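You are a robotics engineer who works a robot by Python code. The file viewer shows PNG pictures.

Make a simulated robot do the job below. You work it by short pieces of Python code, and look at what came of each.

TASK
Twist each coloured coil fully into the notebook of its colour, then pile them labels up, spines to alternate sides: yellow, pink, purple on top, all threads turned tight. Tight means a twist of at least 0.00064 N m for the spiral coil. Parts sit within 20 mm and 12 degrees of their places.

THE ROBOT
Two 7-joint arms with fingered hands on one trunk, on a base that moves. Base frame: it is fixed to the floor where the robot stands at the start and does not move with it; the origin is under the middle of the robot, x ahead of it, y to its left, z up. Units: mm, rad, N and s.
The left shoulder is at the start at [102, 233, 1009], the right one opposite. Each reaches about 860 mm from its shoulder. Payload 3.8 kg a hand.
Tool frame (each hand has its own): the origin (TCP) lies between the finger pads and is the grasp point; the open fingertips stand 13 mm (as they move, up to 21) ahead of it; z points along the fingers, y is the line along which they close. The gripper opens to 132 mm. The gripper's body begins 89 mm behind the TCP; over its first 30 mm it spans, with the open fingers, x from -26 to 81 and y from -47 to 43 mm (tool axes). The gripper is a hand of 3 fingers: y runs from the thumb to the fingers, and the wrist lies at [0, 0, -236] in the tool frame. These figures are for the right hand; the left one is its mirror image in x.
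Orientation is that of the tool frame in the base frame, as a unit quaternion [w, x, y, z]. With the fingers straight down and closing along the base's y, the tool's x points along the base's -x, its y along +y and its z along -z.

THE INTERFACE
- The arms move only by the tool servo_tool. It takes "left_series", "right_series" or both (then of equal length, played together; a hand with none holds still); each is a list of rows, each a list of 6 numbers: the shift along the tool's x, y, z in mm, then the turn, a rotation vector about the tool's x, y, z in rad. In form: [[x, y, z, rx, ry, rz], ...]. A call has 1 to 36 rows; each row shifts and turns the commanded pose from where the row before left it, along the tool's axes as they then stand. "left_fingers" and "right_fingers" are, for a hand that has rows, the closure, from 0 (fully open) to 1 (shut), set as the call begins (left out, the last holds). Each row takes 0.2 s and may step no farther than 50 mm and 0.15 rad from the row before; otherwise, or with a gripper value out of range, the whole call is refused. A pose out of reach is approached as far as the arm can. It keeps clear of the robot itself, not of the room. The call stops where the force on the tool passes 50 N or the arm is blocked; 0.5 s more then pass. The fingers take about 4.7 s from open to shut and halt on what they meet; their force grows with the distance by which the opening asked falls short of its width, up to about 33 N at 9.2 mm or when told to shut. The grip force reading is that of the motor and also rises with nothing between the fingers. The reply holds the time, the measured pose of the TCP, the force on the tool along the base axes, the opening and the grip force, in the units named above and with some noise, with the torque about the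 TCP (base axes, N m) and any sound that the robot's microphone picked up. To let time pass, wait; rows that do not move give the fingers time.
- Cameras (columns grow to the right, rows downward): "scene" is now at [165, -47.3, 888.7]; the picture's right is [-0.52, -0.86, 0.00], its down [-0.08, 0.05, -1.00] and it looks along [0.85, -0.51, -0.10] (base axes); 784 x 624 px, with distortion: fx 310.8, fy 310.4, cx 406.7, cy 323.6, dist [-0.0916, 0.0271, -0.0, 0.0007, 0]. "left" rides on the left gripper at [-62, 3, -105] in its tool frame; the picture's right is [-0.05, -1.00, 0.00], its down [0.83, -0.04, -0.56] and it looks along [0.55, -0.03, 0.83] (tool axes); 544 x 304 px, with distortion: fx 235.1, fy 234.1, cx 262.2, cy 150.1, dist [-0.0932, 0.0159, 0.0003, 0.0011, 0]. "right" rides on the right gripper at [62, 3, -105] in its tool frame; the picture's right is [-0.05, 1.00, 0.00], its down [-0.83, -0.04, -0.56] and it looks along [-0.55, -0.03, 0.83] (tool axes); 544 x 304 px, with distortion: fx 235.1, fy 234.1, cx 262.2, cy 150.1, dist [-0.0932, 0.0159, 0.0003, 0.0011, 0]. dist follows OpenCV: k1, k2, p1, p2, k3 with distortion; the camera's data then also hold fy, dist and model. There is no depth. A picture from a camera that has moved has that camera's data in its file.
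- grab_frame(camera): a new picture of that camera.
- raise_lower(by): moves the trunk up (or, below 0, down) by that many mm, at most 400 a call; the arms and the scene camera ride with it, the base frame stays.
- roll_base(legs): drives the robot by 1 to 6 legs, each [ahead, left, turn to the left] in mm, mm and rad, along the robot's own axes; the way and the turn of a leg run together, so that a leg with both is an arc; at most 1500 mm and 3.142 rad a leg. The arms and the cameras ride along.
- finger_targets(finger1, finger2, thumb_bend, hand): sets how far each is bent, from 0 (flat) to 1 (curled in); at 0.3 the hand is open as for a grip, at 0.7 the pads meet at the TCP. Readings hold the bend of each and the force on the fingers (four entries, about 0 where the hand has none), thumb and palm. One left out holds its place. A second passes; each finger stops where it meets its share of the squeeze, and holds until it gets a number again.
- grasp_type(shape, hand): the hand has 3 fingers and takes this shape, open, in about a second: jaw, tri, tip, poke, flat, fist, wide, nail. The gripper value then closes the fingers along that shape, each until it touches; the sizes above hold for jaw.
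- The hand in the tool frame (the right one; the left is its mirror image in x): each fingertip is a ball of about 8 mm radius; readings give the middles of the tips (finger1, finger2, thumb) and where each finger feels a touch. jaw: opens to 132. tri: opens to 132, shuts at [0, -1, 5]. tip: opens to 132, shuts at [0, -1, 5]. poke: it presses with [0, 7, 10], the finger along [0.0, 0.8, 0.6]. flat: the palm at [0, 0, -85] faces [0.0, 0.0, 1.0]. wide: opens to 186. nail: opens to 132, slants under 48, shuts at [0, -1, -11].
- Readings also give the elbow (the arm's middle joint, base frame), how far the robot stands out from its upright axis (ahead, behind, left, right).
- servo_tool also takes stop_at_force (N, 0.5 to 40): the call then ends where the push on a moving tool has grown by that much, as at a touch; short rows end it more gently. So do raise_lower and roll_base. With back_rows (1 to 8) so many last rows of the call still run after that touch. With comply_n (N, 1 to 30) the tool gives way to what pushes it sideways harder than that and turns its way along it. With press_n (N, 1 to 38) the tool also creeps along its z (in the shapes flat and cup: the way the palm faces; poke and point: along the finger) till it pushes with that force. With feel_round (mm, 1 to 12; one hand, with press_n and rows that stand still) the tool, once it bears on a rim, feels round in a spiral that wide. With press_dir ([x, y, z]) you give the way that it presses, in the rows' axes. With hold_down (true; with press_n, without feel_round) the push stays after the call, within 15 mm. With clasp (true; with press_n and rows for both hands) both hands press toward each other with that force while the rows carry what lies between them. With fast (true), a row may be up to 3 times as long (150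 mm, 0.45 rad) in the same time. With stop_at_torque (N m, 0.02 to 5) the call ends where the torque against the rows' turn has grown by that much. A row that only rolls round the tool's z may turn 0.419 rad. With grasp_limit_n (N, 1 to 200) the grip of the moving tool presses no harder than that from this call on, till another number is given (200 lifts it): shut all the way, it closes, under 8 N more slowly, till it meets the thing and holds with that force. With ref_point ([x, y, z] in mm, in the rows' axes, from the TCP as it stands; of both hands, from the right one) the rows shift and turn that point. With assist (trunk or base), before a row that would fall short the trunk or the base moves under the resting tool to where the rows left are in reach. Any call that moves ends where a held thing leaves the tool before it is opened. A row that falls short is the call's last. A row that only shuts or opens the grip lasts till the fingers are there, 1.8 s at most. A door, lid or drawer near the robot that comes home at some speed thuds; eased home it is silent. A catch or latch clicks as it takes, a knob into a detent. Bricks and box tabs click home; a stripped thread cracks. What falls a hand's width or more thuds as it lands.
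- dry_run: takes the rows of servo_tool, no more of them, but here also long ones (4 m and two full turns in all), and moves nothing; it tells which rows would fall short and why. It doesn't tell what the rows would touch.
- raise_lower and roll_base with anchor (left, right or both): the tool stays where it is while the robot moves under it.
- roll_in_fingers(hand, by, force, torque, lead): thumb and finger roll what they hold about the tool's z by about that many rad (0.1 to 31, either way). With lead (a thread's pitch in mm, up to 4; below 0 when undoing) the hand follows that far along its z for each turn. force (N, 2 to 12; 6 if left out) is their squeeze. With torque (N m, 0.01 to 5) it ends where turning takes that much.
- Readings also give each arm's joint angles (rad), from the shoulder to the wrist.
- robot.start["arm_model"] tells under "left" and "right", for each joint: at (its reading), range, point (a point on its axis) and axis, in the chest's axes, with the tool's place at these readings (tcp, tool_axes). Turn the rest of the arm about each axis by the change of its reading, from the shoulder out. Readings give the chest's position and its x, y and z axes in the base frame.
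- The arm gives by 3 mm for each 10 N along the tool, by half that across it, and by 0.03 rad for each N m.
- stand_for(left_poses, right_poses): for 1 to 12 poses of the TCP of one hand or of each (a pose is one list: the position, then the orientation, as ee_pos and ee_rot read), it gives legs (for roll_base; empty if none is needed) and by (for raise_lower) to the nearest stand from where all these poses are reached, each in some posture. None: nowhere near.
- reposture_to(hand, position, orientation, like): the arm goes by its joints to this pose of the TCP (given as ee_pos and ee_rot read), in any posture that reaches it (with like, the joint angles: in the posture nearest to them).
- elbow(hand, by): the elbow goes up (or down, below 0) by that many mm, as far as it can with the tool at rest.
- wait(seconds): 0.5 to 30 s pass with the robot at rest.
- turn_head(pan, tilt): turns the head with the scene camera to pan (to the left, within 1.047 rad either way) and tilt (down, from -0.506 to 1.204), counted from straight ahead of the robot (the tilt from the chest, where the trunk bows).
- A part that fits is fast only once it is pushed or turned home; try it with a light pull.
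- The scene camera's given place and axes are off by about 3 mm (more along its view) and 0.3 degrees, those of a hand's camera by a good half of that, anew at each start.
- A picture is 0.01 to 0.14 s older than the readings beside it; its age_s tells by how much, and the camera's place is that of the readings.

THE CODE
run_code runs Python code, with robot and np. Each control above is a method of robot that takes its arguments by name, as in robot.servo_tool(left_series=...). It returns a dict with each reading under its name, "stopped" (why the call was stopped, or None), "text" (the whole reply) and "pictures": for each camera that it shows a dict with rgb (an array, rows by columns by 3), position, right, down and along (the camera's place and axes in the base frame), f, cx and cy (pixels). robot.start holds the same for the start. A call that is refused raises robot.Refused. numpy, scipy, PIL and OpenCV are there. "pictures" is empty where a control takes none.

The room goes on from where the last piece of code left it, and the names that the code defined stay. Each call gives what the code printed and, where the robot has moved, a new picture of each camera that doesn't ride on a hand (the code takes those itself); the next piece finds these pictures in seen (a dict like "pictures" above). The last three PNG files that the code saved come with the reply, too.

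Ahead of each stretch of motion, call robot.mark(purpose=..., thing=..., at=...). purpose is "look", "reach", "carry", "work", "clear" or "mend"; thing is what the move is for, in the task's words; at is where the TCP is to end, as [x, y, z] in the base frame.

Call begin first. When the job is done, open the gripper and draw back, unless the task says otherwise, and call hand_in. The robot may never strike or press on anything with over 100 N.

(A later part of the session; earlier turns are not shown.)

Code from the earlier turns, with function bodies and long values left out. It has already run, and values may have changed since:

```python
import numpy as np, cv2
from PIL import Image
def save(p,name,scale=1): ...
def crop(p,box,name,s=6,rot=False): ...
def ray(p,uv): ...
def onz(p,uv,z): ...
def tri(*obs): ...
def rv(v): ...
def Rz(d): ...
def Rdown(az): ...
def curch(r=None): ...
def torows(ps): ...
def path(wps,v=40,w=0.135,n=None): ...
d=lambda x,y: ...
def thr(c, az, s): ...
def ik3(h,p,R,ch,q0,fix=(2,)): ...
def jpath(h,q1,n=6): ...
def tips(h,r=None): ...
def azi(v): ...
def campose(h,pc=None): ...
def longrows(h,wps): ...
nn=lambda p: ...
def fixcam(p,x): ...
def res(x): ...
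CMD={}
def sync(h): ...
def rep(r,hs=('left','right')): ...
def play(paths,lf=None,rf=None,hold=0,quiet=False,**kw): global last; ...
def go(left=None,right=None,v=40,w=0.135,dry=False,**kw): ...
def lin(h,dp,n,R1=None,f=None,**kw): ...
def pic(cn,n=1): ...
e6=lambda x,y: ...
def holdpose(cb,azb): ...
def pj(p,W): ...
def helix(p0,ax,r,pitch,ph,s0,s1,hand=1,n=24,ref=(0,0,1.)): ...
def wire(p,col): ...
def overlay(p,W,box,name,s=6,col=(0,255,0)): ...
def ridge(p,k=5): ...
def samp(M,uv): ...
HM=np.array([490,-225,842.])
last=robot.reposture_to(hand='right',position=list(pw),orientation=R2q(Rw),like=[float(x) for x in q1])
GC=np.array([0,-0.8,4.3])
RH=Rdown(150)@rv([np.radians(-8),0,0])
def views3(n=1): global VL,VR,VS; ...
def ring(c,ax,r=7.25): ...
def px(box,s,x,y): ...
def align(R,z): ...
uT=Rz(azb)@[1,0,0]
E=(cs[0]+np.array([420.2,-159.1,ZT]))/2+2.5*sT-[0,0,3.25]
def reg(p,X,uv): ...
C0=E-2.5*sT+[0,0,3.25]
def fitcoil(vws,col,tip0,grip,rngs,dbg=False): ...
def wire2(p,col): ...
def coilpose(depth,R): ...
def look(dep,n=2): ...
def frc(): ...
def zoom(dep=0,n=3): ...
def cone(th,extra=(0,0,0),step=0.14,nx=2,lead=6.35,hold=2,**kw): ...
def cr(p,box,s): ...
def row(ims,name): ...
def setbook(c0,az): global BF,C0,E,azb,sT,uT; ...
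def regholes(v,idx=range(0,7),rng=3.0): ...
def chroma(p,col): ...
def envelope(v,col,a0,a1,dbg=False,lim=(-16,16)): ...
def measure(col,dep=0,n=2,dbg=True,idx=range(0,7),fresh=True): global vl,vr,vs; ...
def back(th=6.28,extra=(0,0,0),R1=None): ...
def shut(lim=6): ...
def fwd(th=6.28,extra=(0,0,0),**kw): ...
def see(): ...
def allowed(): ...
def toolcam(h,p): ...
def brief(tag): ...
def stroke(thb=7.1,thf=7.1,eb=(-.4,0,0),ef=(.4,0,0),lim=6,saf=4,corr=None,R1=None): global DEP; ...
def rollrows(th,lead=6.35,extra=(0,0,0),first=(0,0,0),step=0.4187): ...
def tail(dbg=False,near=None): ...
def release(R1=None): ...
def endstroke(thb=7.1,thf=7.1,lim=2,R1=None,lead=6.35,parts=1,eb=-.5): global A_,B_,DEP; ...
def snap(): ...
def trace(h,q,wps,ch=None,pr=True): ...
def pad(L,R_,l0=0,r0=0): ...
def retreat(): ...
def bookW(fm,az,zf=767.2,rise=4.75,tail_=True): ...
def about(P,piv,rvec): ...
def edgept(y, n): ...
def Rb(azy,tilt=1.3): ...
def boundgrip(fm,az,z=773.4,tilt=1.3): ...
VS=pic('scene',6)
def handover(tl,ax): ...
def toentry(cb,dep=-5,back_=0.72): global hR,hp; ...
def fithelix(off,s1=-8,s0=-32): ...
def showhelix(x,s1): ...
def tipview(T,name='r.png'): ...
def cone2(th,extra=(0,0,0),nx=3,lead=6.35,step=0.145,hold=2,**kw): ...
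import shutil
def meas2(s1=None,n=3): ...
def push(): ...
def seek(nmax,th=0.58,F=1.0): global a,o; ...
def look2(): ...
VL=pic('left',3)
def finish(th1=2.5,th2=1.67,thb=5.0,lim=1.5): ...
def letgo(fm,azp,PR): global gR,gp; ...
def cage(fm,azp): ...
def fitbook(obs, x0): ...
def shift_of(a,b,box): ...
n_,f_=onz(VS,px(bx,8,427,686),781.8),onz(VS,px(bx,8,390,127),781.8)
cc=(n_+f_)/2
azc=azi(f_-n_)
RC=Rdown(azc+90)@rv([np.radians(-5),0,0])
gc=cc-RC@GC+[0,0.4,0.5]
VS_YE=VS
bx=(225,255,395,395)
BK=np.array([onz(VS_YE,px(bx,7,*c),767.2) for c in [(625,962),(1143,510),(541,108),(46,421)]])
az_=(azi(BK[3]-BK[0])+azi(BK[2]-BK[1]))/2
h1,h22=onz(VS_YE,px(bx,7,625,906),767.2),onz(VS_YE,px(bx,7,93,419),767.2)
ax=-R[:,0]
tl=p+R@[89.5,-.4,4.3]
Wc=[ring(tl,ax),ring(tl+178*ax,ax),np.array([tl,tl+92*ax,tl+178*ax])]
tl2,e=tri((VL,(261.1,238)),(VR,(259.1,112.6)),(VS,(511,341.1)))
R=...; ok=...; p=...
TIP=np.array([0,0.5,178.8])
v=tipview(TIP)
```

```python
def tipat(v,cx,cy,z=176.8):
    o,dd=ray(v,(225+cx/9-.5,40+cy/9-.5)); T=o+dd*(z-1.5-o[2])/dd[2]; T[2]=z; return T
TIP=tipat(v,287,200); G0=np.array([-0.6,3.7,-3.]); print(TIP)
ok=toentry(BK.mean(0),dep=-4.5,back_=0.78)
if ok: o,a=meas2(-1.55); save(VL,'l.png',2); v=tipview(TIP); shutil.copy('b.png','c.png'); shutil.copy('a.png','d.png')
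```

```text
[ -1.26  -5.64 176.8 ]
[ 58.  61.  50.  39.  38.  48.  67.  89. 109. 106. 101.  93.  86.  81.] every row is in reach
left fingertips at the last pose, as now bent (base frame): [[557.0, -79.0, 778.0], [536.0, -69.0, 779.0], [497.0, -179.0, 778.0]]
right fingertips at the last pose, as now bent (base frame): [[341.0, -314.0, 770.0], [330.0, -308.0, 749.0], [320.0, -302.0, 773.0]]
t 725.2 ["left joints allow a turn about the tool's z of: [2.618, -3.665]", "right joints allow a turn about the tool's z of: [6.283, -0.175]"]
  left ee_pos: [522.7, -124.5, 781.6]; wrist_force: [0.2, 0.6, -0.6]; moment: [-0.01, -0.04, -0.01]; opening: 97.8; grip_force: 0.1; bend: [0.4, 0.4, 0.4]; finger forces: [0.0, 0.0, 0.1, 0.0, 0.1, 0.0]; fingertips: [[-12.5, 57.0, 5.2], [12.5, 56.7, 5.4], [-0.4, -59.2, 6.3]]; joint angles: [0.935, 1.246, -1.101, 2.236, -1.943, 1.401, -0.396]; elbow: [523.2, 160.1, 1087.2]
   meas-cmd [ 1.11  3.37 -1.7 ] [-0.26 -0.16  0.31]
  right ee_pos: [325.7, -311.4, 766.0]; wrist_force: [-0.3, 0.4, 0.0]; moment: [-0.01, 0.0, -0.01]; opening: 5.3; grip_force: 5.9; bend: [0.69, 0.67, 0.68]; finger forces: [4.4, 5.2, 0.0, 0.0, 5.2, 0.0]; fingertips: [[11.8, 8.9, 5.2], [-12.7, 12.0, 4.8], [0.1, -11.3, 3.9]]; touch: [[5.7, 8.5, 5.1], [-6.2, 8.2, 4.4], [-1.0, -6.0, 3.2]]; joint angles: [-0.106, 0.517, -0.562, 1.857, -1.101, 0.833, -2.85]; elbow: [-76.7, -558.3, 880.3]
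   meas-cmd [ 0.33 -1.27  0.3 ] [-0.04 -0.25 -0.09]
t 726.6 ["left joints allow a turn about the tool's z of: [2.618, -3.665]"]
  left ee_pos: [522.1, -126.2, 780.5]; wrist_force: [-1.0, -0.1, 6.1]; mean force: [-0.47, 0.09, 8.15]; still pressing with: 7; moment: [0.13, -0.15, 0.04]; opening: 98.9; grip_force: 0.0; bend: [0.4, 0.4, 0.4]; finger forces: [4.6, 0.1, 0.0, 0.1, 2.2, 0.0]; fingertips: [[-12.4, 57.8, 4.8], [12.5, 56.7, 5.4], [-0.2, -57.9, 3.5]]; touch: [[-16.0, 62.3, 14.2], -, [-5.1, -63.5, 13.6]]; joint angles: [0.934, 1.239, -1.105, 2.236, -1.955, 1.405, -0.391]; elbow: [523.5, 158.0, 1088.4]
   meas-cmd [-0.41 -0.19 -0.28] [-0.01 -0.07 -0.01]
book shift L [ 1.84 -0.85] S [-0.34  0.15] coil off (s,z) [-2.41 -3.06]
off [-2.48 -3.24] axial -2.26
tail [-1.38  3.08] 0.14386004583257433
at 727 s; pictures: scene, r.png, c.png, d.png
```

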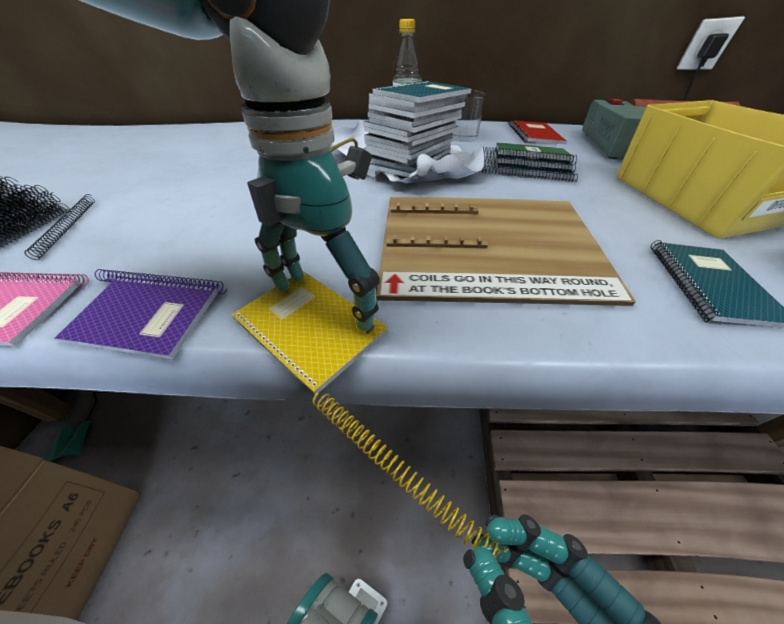

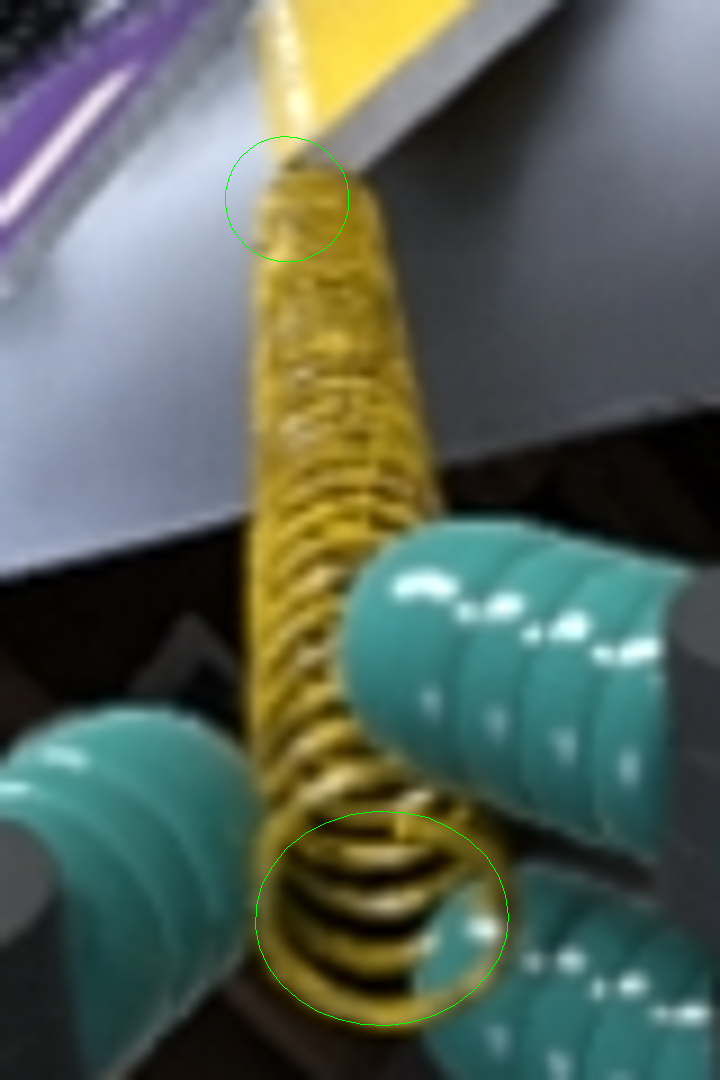

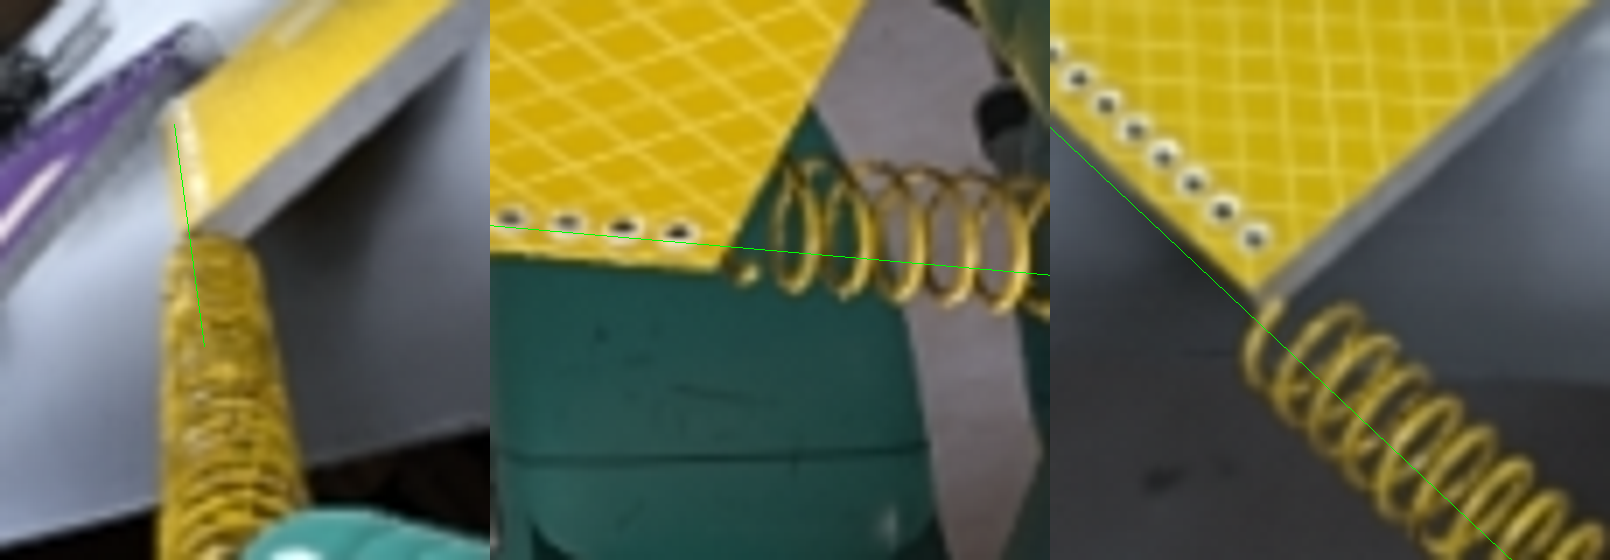

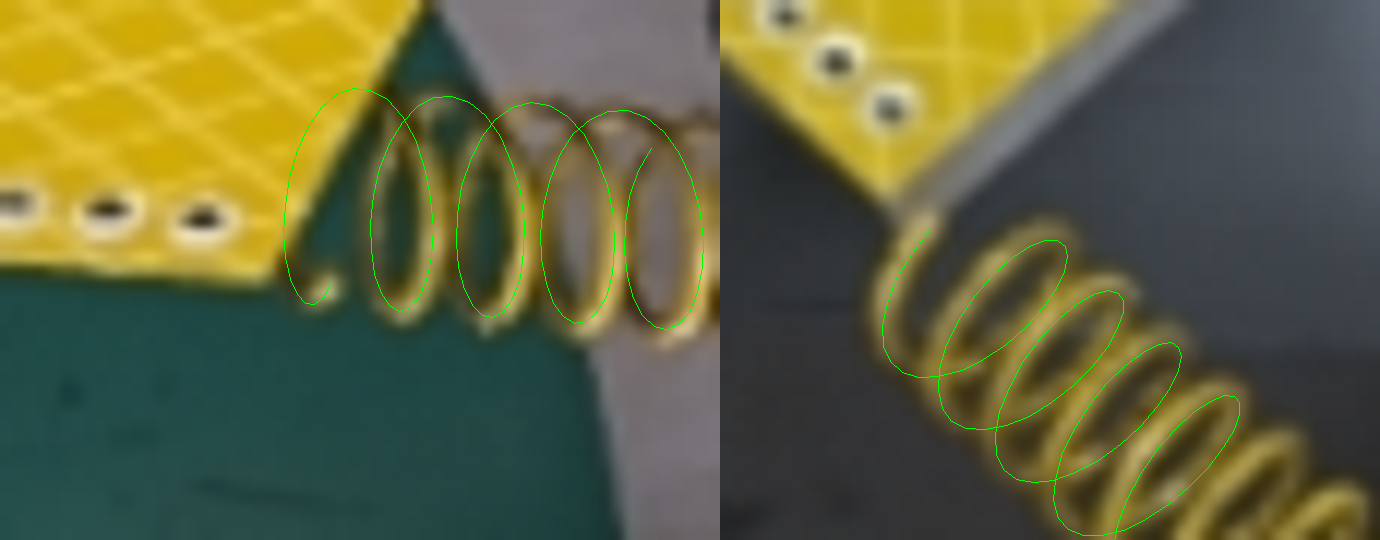

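```python
TIP=tipat(v,320,226); G0=np.array([-1.4,3.1,-3.]); print(TIP)
robot.mark(purpose='work',thing='yellow coil',at=[float(x) for x in E-27*uT])
ok=cone2(0.2,(2.3,-o[0],-o[1]),nx=2,step=0.1,lead=0,hold=2); o,a=meas2()
if ok and np.linalg.norm(o)>1.0:
    ok=cone2(0.1,(0.2,-.8*o[0],-.8*o[1]),nx=1,lead=0,hold=2); o,a=meas2()
cum=0
if ok and np.linalg.norm(o)<1.3:
    ok=cone2(0.29,(np.clip(1.0-a,0,1.2),-.7*o[0],-.7*o[1]),nx=1,hold=3,stop_at_force=3); o,a=meas2()
    for k in range(3):
        if not ok or push()>0.8 or np.linalg.norm(o)>2.5: break
        ok=cone2(0.58,(0,-.7*o[0],-.7*o[1]),nx=1,hold=3,stop_at_force=3); o,a=meas2(); cum+=0.58
print(cum,push()); showhelix(np.r_[a,o],-0.9+cum)
```

```text
[ -4.82  -1.56 176.8 ]
cone t 727.7 F [-0.2 -0.1  0. ] ff [4.1, 5.5, 5.3] op 5.3 q5-7 [-1.054, 0.829, -2.683] L [4.4, 0.0, 2.5] []
book shift L [ 1.92 -0.94] S [-0.31  0.18] coil off (s,z) [-1.86 -3.39]
off [-1.85 -3.61] axial 0.4
cone t 728.8 F [0.1 0.  0. ] ff [4.0, 5.6, 5.3] op 5.3 q5-7 [-1.044, 0.805, -2.581] L [5.0, 0.0, 1.7] []
book shift L [ 1.88 -1.1 ] S [-0.21  0.19] coil off (s,z) [-1.13 -1.66]
off [-1.17 -1.88] axial 0.04
0 -0.08325949068322039
at 729 s; pictures: scene, b.png, a.png
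```

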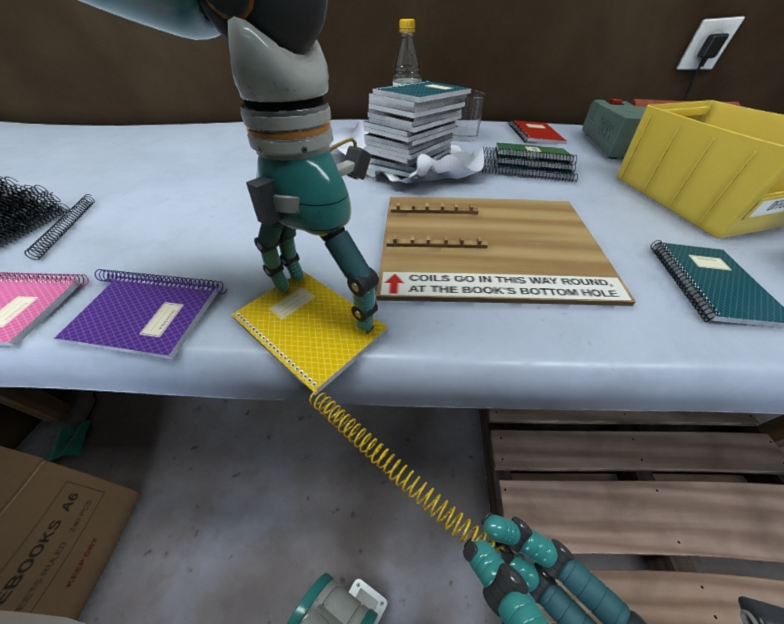

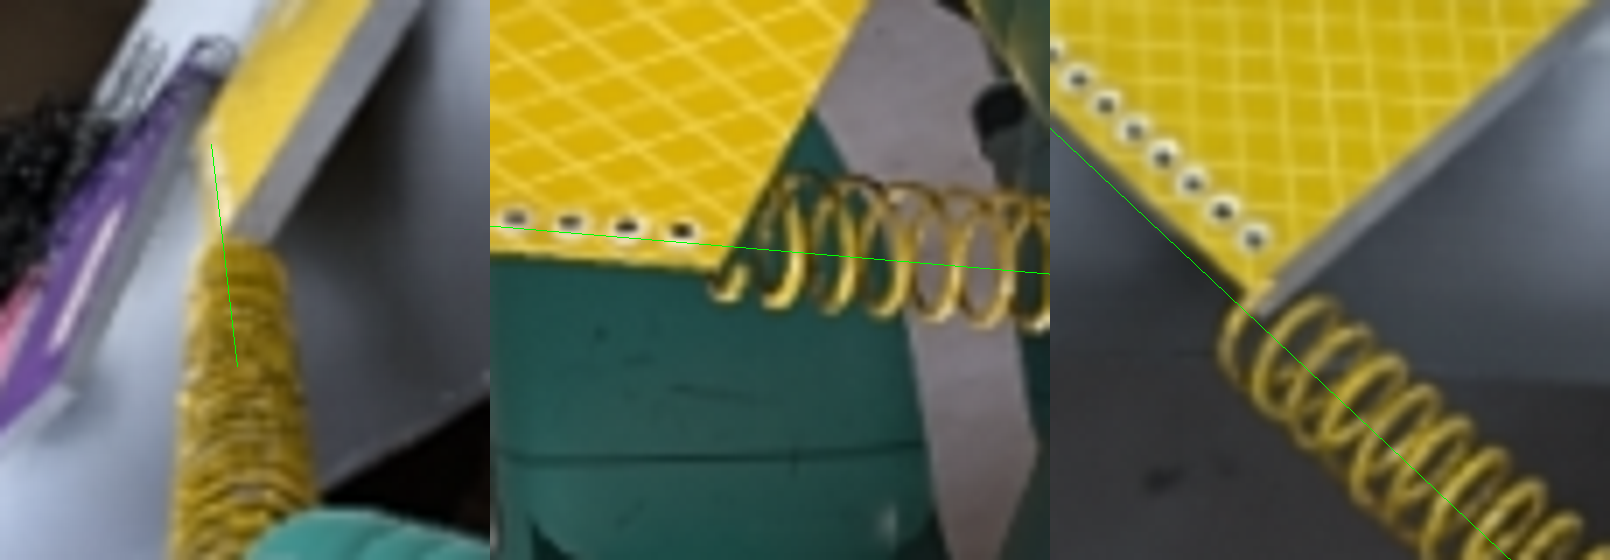

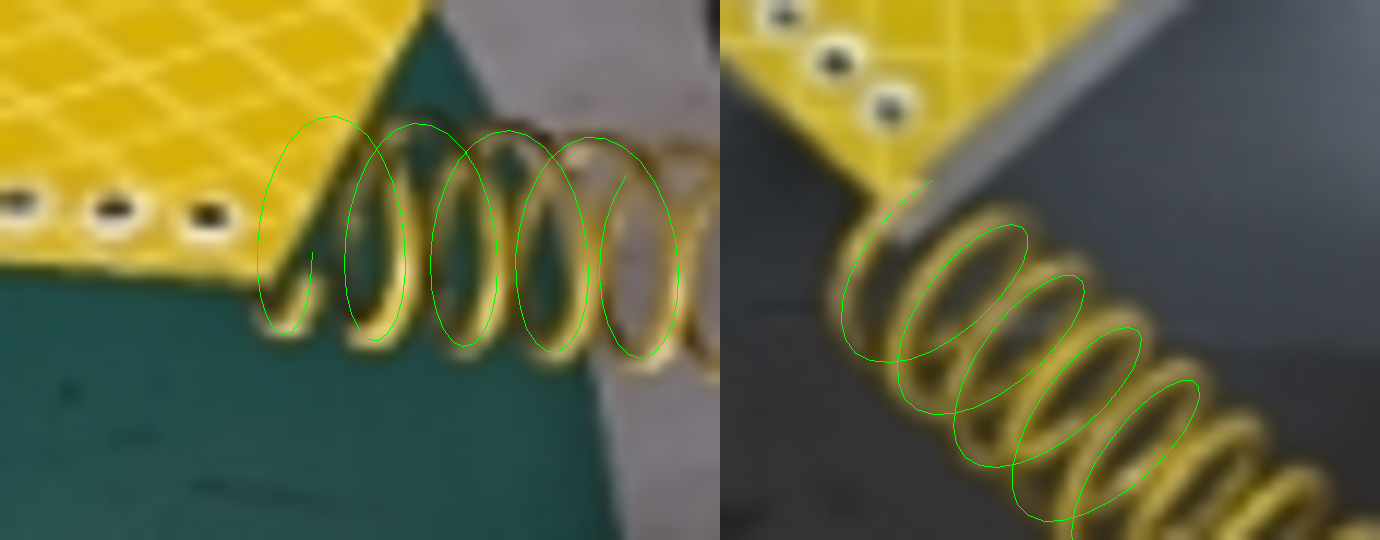

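```python
v=tipview(TIP,'r.png'); o,a=meas2(n=2); v=tipview(TIP,'r2.png'); row([Image.open('r.png'),Image.open('r2.png')],'r3.png'); print(last['right_fingertips'],last['right_touch'],last['right_grip_force'])
```

```text
tail [-0.89  2.99] 0.14079132758520796
book shift L [ 1.88 -1.1 ] S [-0.22  0.18] coil off (s,z) [-1.26 -1.81]
off [-1.23 -1.96] axial 0.05
tail [-0.89  2.99] 0.13977435763139243
[[11.8, 8.9, 5.2], [-12.7, 12.0, 4.8], [0.1, -11.3, 3.9]] [[5.3, 7.4, 5.6], [-7.2, 8.8, 5.1], [-1.1, -5.4, 3.3]] 5.5
at 729 s; pictures: b.png, r2.png, r3.png
```

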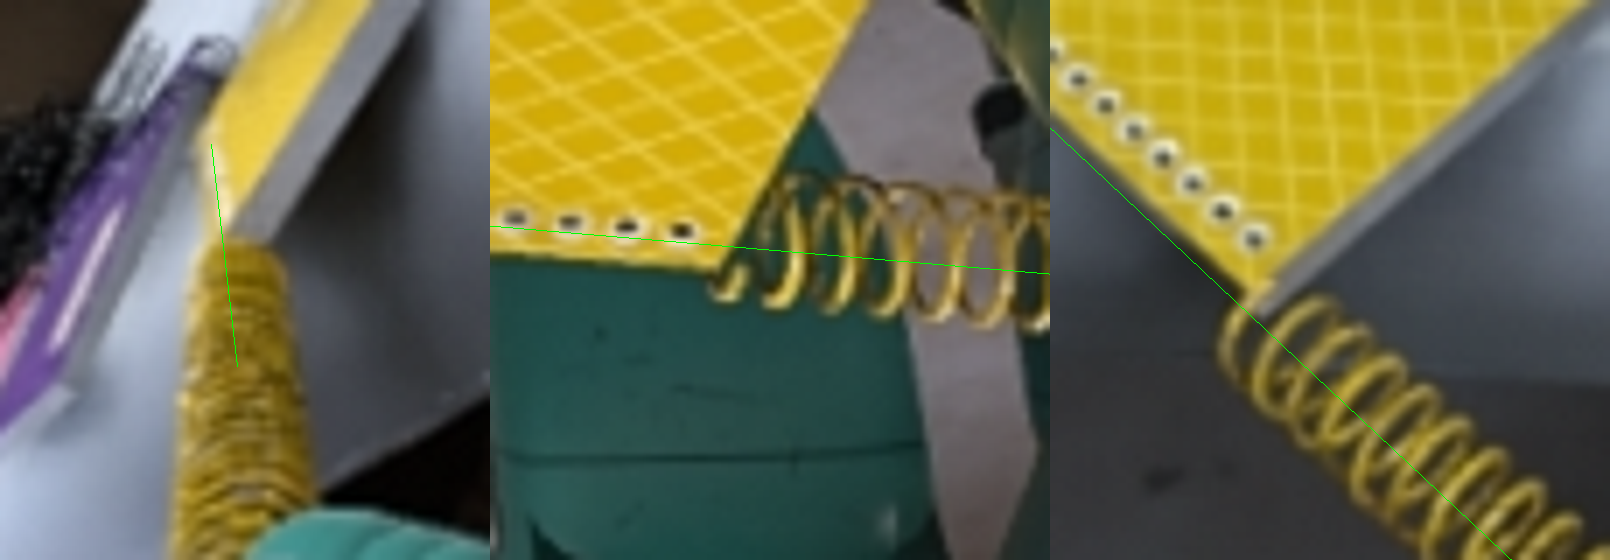

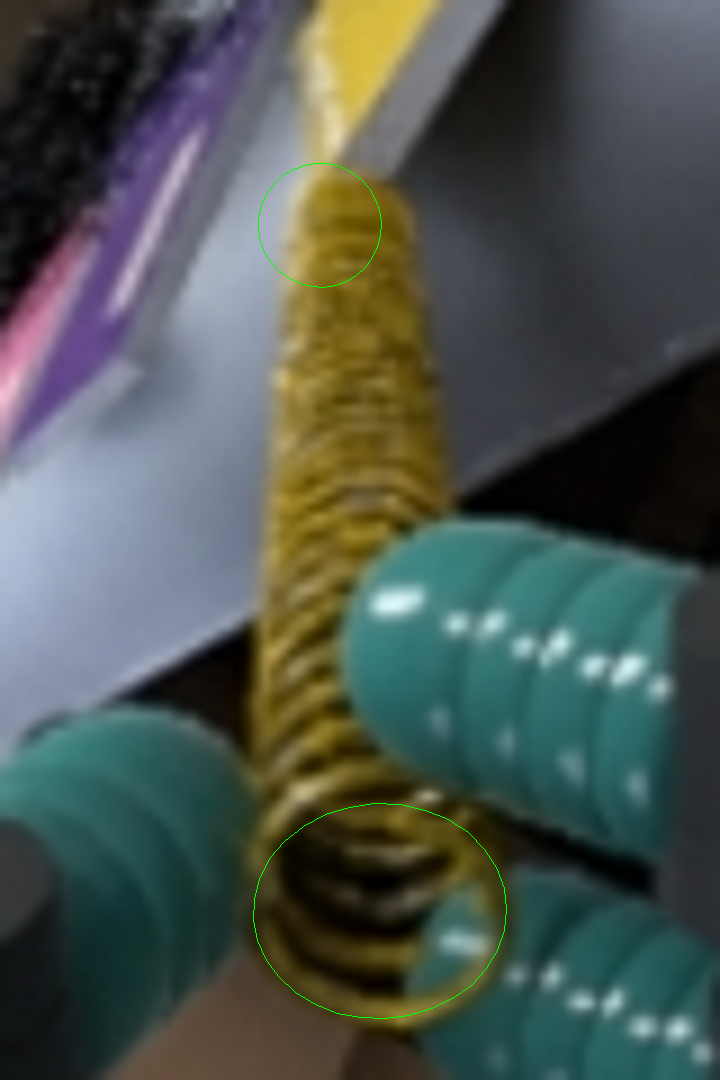

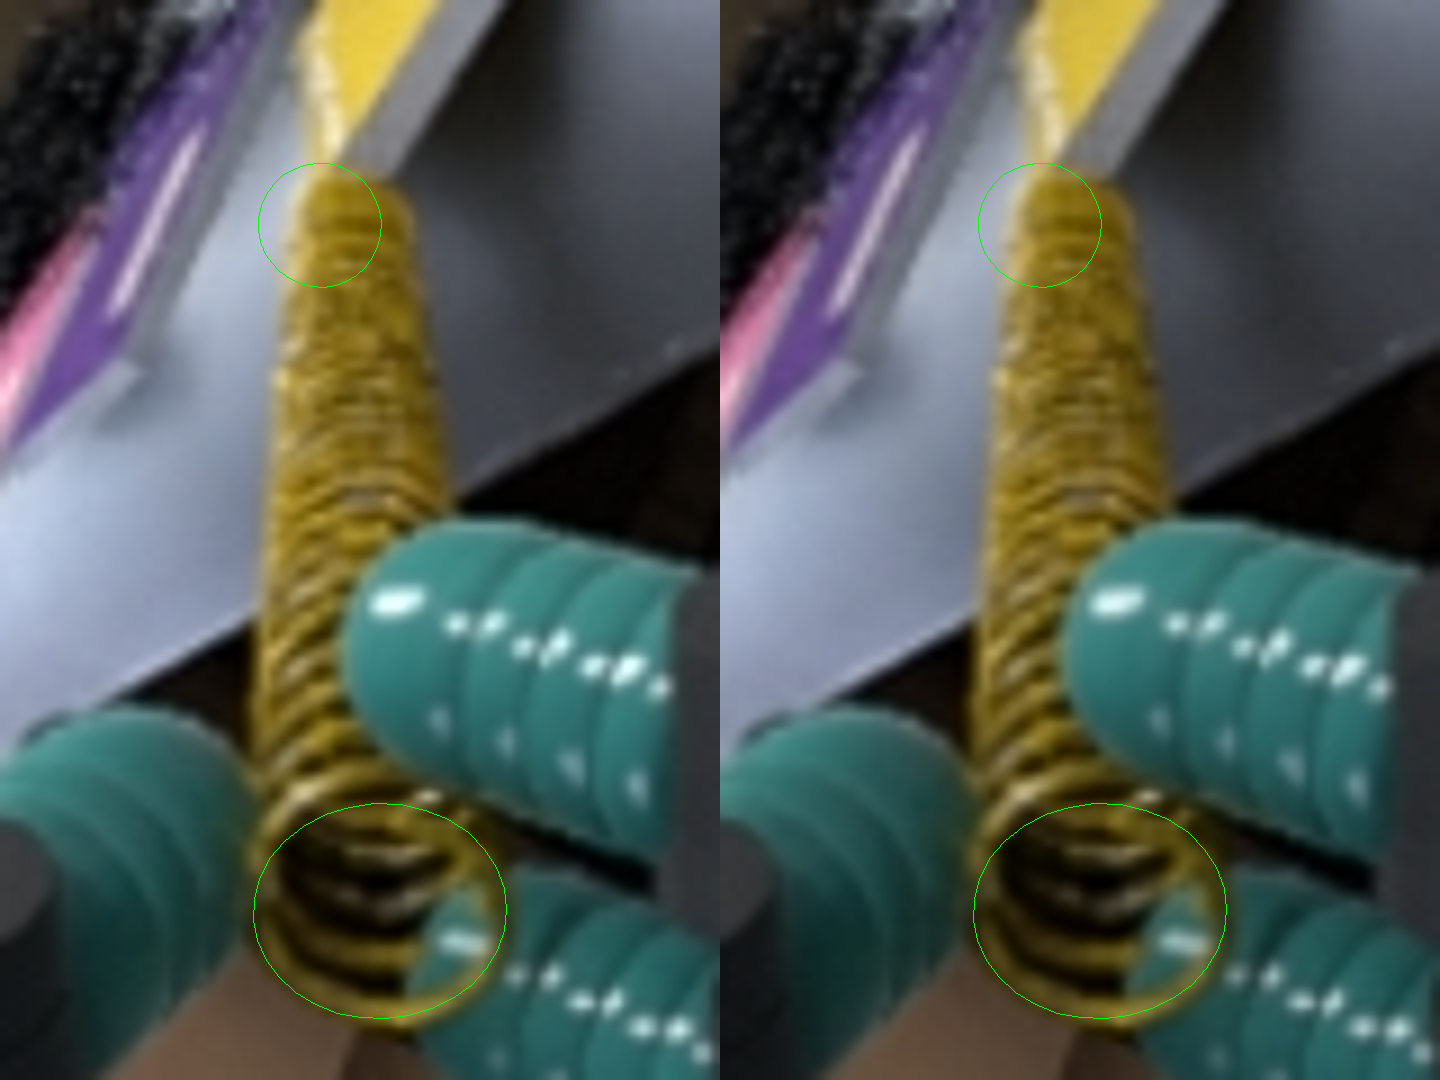

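```python
TIP=tipat(v,357,236); G0=np.array([-0.9,3.0,-3.]); print(TIP)
ok=cone2(0.1,(0.3,-o[0]+.1,-o[1]+.3),nx=1,lead=0,hold=2); o,a=meas2()
cum=0
if ok and np.linalg.norm(o)<1.4:
    ok=cone2(0.29,(np.clip(0.9-a,0,1.2),-.7*o[0],-.7*o[1]),nx=1,hold=3,stop_at_force=3); o,a=meas2()
    for k in range(3):
        if not ok or push()>0.8 or np.linalg.norm(o)>2.5: break
        ok=cone2(0.58,(0,-.7*o[0],-.7*o[1]),nx=1,hold=3,stop_at_force=3); o,a=meas2(); cum+=0.58
print(cum,push()); showhelix(np.r_[a,o],-0.8+cum); v=tipview(TIP)
```

```text
[ -6.36   3.18 176.8 ]
cone t 729.5 F [ 0.5 -0.1 -0.3] ff [4.1, 5.6, 5.1] op 5.4 q5-7 [-0.997, 0.834, -2.538] L [4.8, 0.0, 1.7] []
book shift L [ 2.28 -1.27] S [-0.32  0.17] coil off (s,z) [1.33 0.59]
off [1.34 0.52] axial 0.31
0 -0.49058814195112943
tail [-0.8   3.04] 0.14474795295988013
at 730 s; pictures: scene, b.png, a.png, r.png
```

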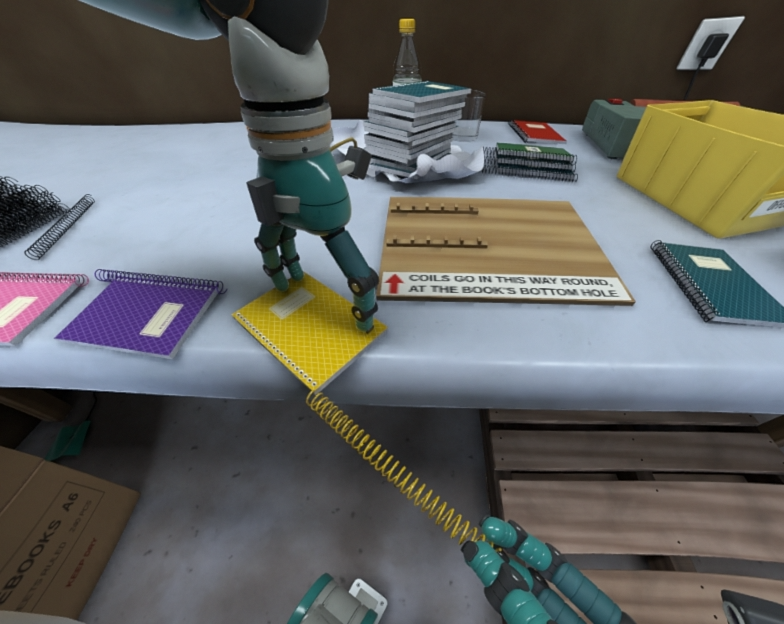

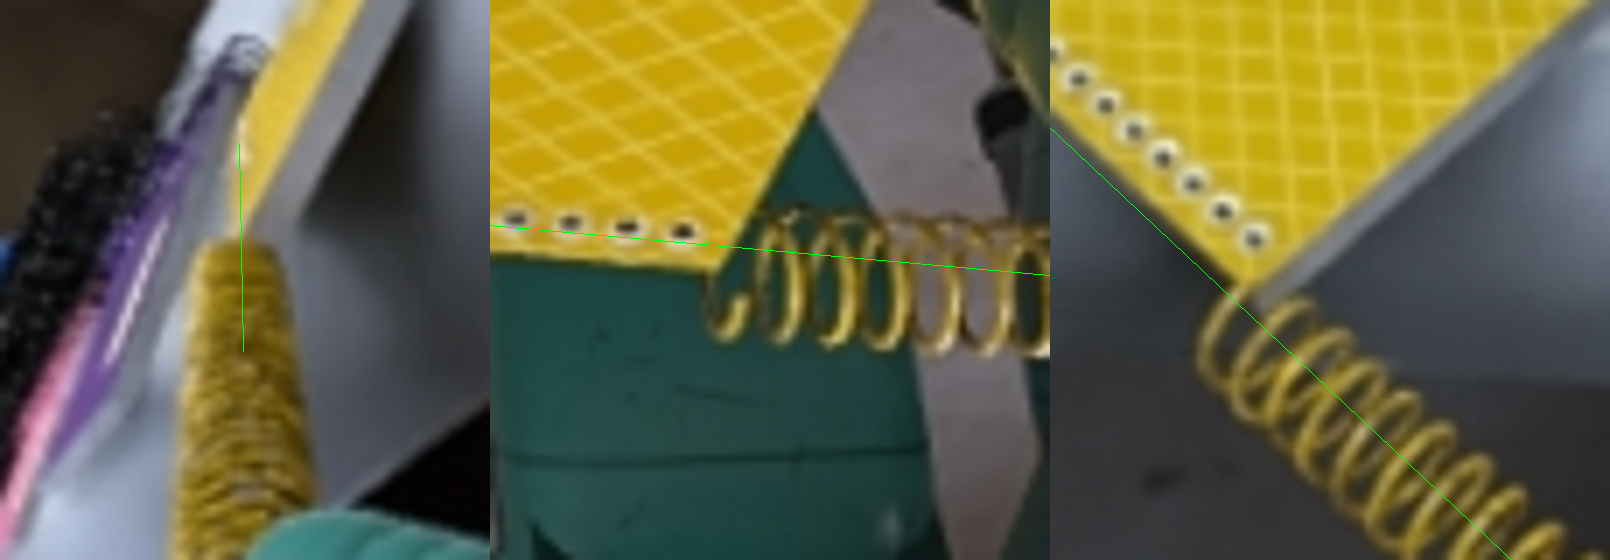

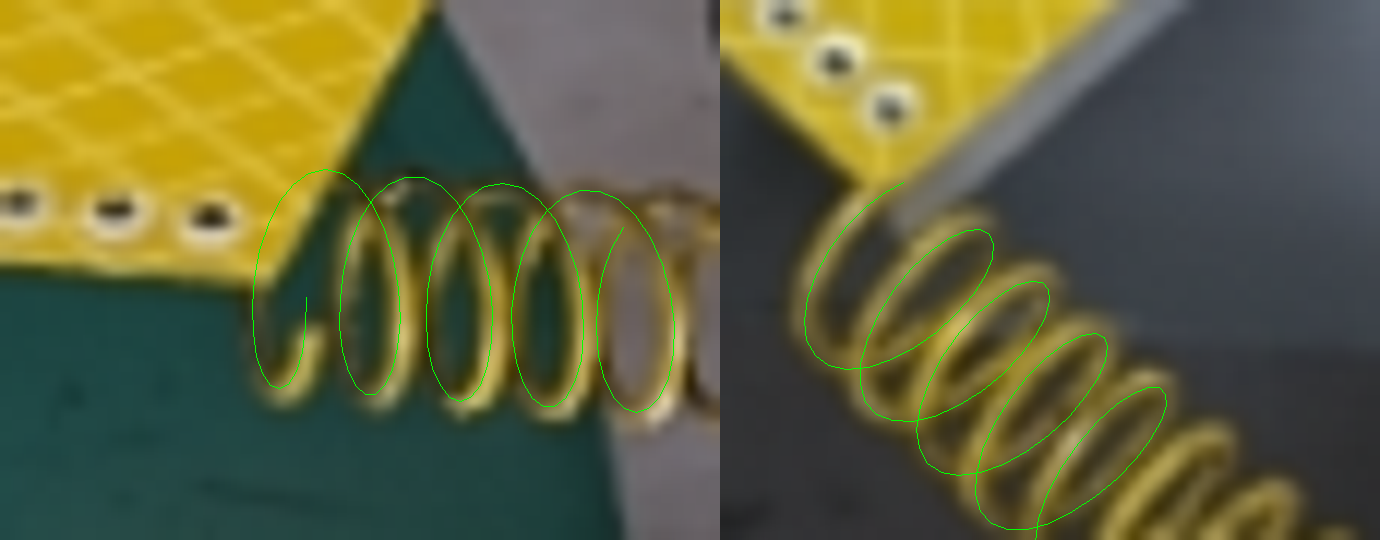

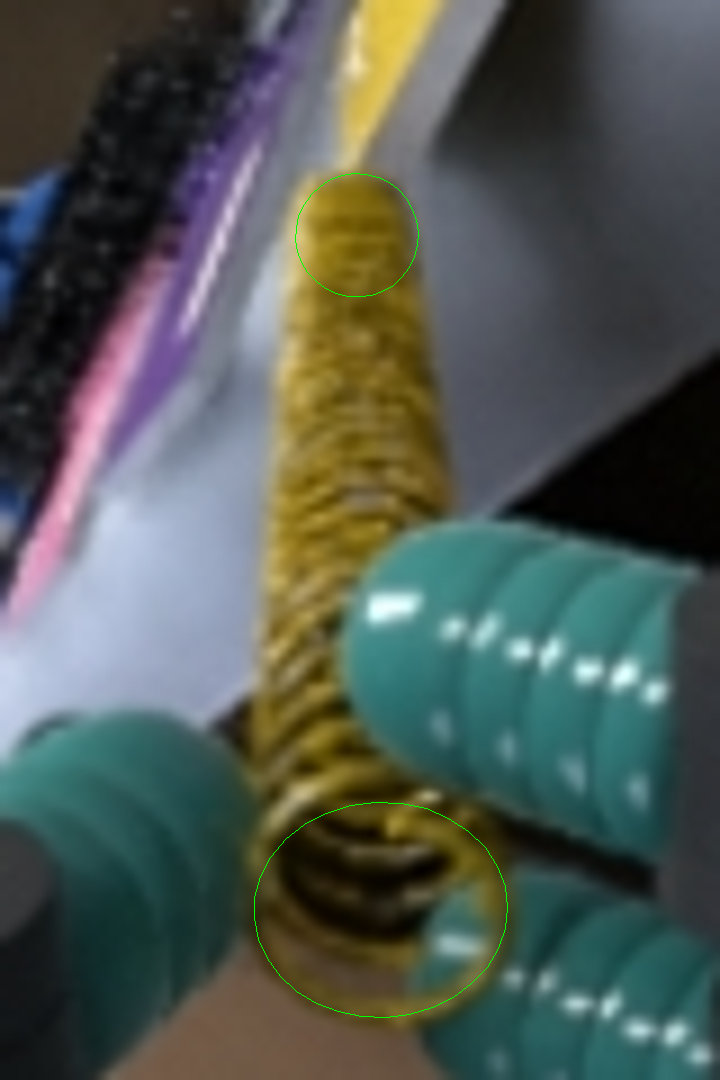

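```python
cum=0
ok=cone2(0.29,(0.6,-.9,-.2),nx=1,hold=3,stop_at_force=3); o,a=meas2()
for k in range(3):
    if not ok or push()>0.8 or np.linalg.norm(o)>2.5: break
    ok=cone2(0.58,(0,-.7*o[0],-.7*o[1]),nx=1,hold=3,stop_at_force=3); o,a=meas2(); cum+=0.58
print(cum,push()); showhelix(np.r_[a,o],-0.8+cum); v=tipview(TIP)
```

```text
cone t 730.7 F [-0.3  0.3 -0.3] ff [4.1, 5.7, 5.3] op 5.4 q5-7 [-0.948, 0.782, -2.271] L [4.2, 0.1, 3.7] []
book shift L [ 2.37 -1.2 ] S [-0.19  0.19] coil off (s,z) [-0.7  -0.46]
off [-0.7  -0.48] axial 1.2
cone t 732.3 F [ 0.   0.1 -0.1] ff [4.1, 5.7, 5.3] op 5.4 q5-7 [-0.806, 0.675, -1.772] L [4.9, 0.0, 3.9] []
book shift L [ 2.14 -1.04] S [-0.17  0.14] coil off (s,z) [-0.5  -1.01]
off [-0.51 -1.06] axial 0.46
cone t 733.9 F [-0.1 -0.4  0. ] ff [4.1, 5.6, 5.3] op 5.4 q5-7 [-0.616, 0.583, -1.332] L [3.9, 0.0, 3.2] []
book shift L [1.89 0.66] S [-0.16  0.02] coil off (s,z) [-0.3  -1.57]
off [-0.32 -1.7 ] axial 0.69
cone t 735.6 F [ 0.2 -0.1  0.3] ff [4.4, 5.7, 5.5] op 5.4 q5-7 [-0.426, 0.536, -0.899] L [2.2, 0.0, 5.1] []
book shift L [ 2.2  -0.94] S [0.01 0.16] coil off (s,z) [-0.6 -2.1]
off [-0.58 -2.02] axial 0.51
1.7399999999999998 -0.23509526533057146
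tail [-0.43  3.48] 0.12312530770476386
at 736 s; pictures: scene, b.png, a.png, r.png
```

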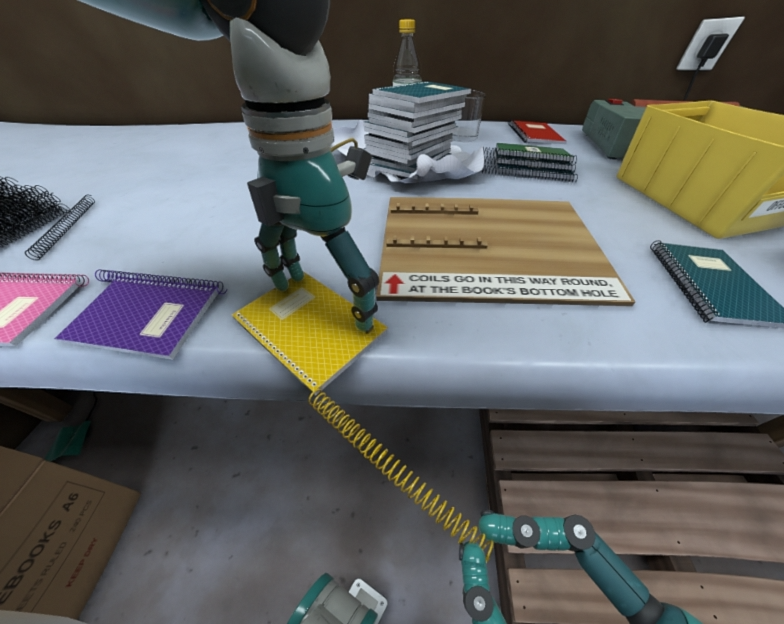

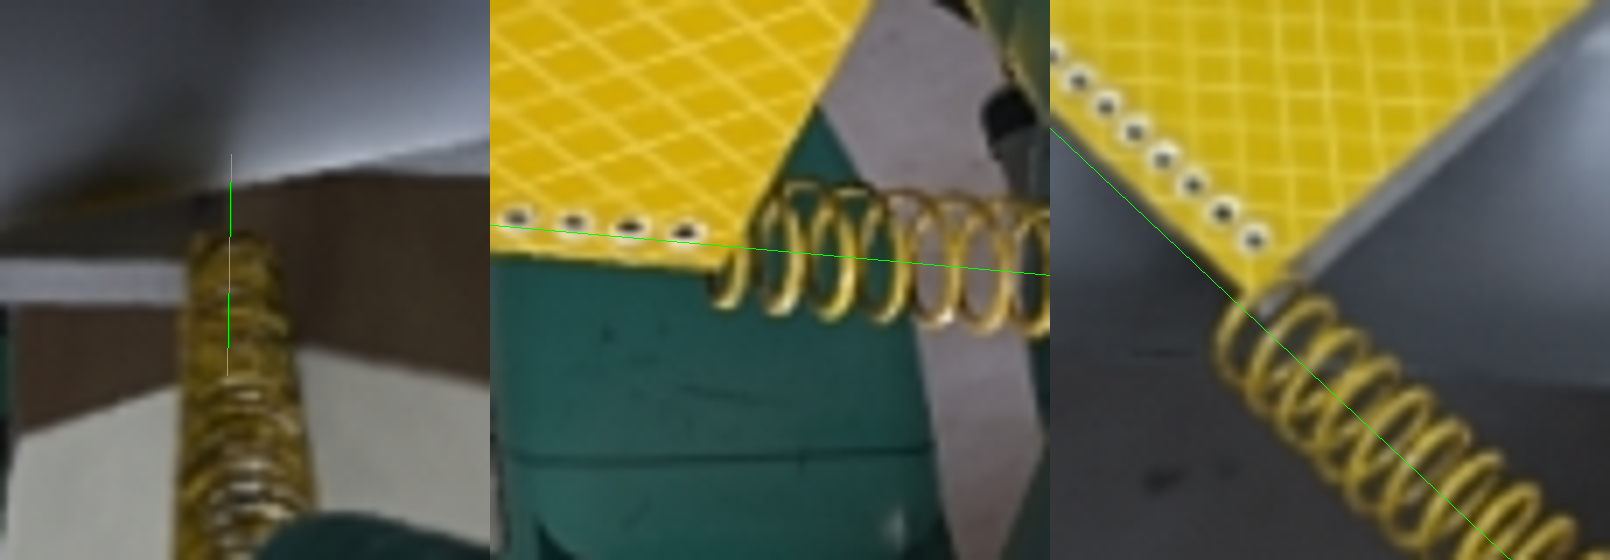

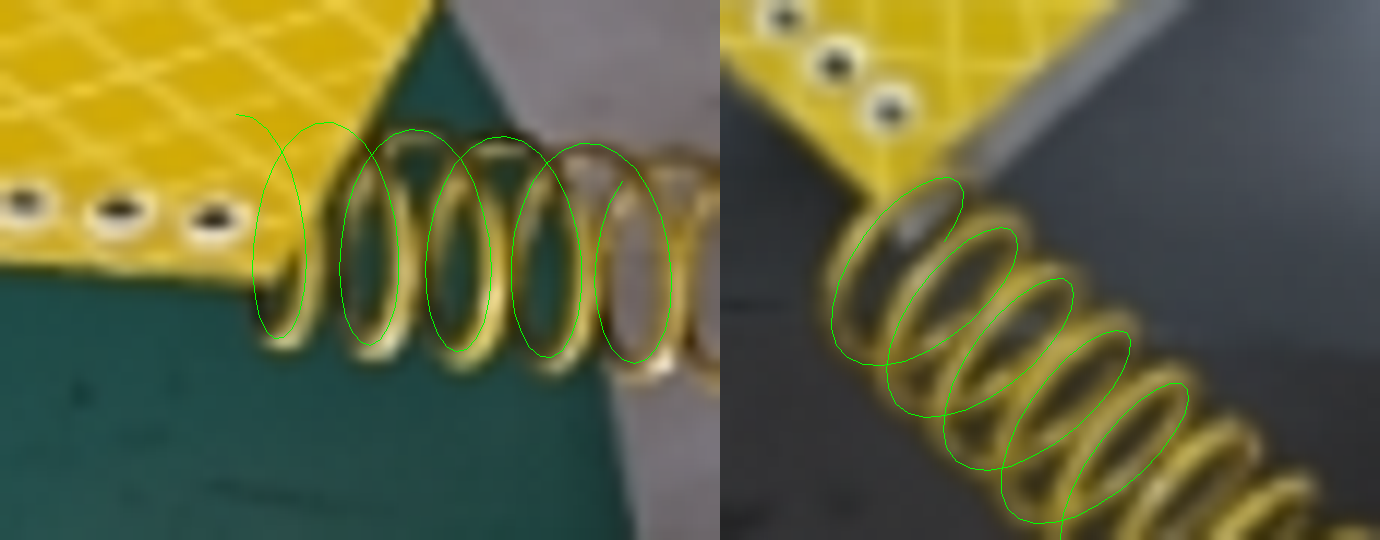

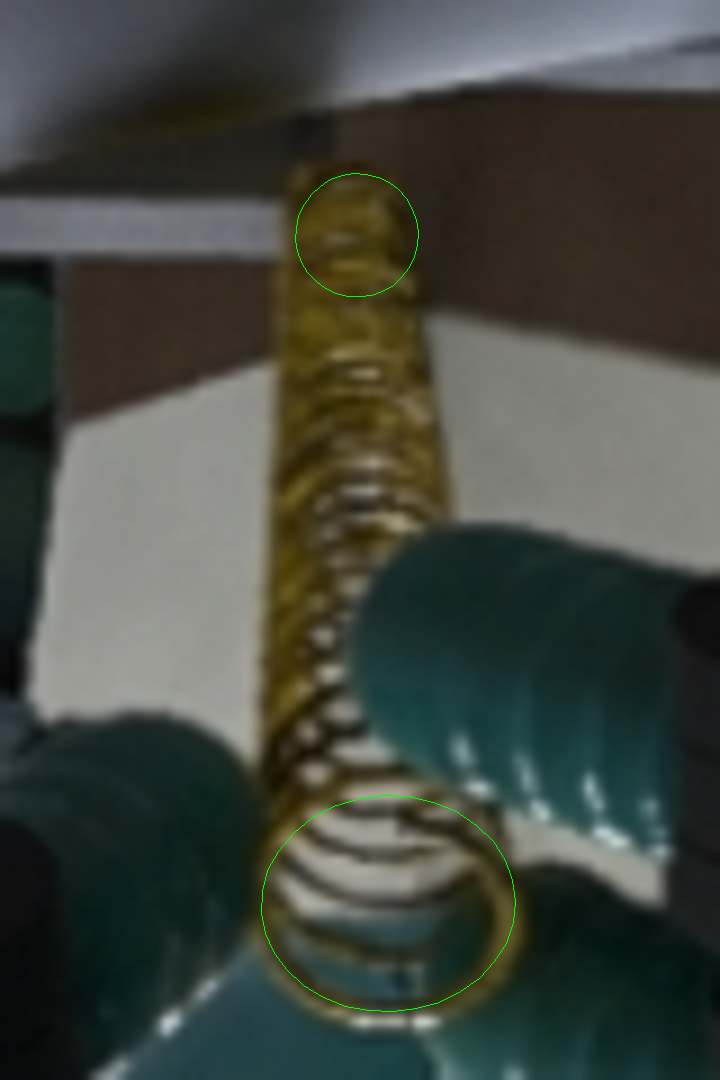

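```python
TIP=np.array([-4.6,2.2,176.8])
ok=cone2(1.16,(-0.4,0.5,2.2),nx=2,hold=3,stop_at_force=3); o,a=meas2()
if ok and push()<0.8 and np.linalg.norm(o)<2.5:
    ok=cone2(1.45,(0,-.8*o[0],-.8*o[1]),nx=2,hold=3,stop_at_force=3); o,a=meas2()
    if ok and push()<0.8 and np.linalg.norm(o)<2.5:
        th=min(2.6,allowed()[0]-0.25); ok=cone2(th,(0.3,-.5*o[0],-.5*o[1]),nx=2,hold=3,stop_at_force=3); o,a=meas2(); print(th,allowed())
        if ok and push()<1.2:
            p,R=CMD['right']; ok=play({'right':[(p,R),(p-1.1*uT,R),(p-2.2*uT,R)]},hold=3,quiet=True); brief('pull'); o,a=meas2()
showhelix(np.r_[a,o],6); v=tipview(TIP)
```

```text
cone t 738.0 F [-0.2 -0.3 -0.1] ff [4.2, 5.8, 5.4] op 5.4 q5-7 [-0.007, 0.552, -0.086] L [3.9, 0.1, 3.3] []
book shift L [ 2.22 -0.46] S [-0.02  0.13] coil off (s,z) [-0.52 -1.13]
off [-0.47 -1.31] axial -0.04
t 740.1 ["right joints allow a turn about the tool's z of: [3.142, -4.712]", "stopped in row 8 (right hand): the force on the tool changed by as much as was asked; the commanded pose now lies on the row's line, as far along as the tool got"]
  right ee_pos: [328.5, -301.8, 764.0]; wrist_force: [1.2, 0.6, -0.4]; moment: [-0.02, 0.01, -0.01]; opening: 5.3; grip_force: 7.9; bend: [0.69, 0.68, 0.68]; finger forces: [4.2, 7.1, 0.0, 0.0, 7.5, 0.0]; fingertips: [[12.1, 9.3, 6.2], [-12.7, 12.0, 4.8], [-0.7, -12.2, 3.9]]; touch: [[6.0, 7.6, 5.2], [-7.0, 9.6, 5.6], [-0.9, -6.5, 3.6]]; joint angles: [0.553, 0.873, -1.477, 1.81, 0.328, 0.586, 0.496]; elbow: [77.1, -701.3, 940.9]
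   meas-cmd [-0.03 -0.54  0.17] [ 0.02 -0.06  0.01]
cone t 740.1 F [ 1.1 -0.7 -0.4] ff [4.2, 7.1, 7.5] op 5.3 q5-7 [0.328, 0.586, 0.496] L [4.5, 0.1, 2.8] ["stopped in row 8 (right hand): the force on the tool changed by as much as was asked; the commanded pose now lies on the row's line, as far along as the tool got"]
book shift L [1.17 1.68] S [0.28 0.19] coil off (s,z) [0.38 1.49]
off [0.41 1.08] axial 2.02
tail [-0.48  3.32] 0.1068215897206646
at 740 s; pictures: scene, b.png, a.png, r.png
```

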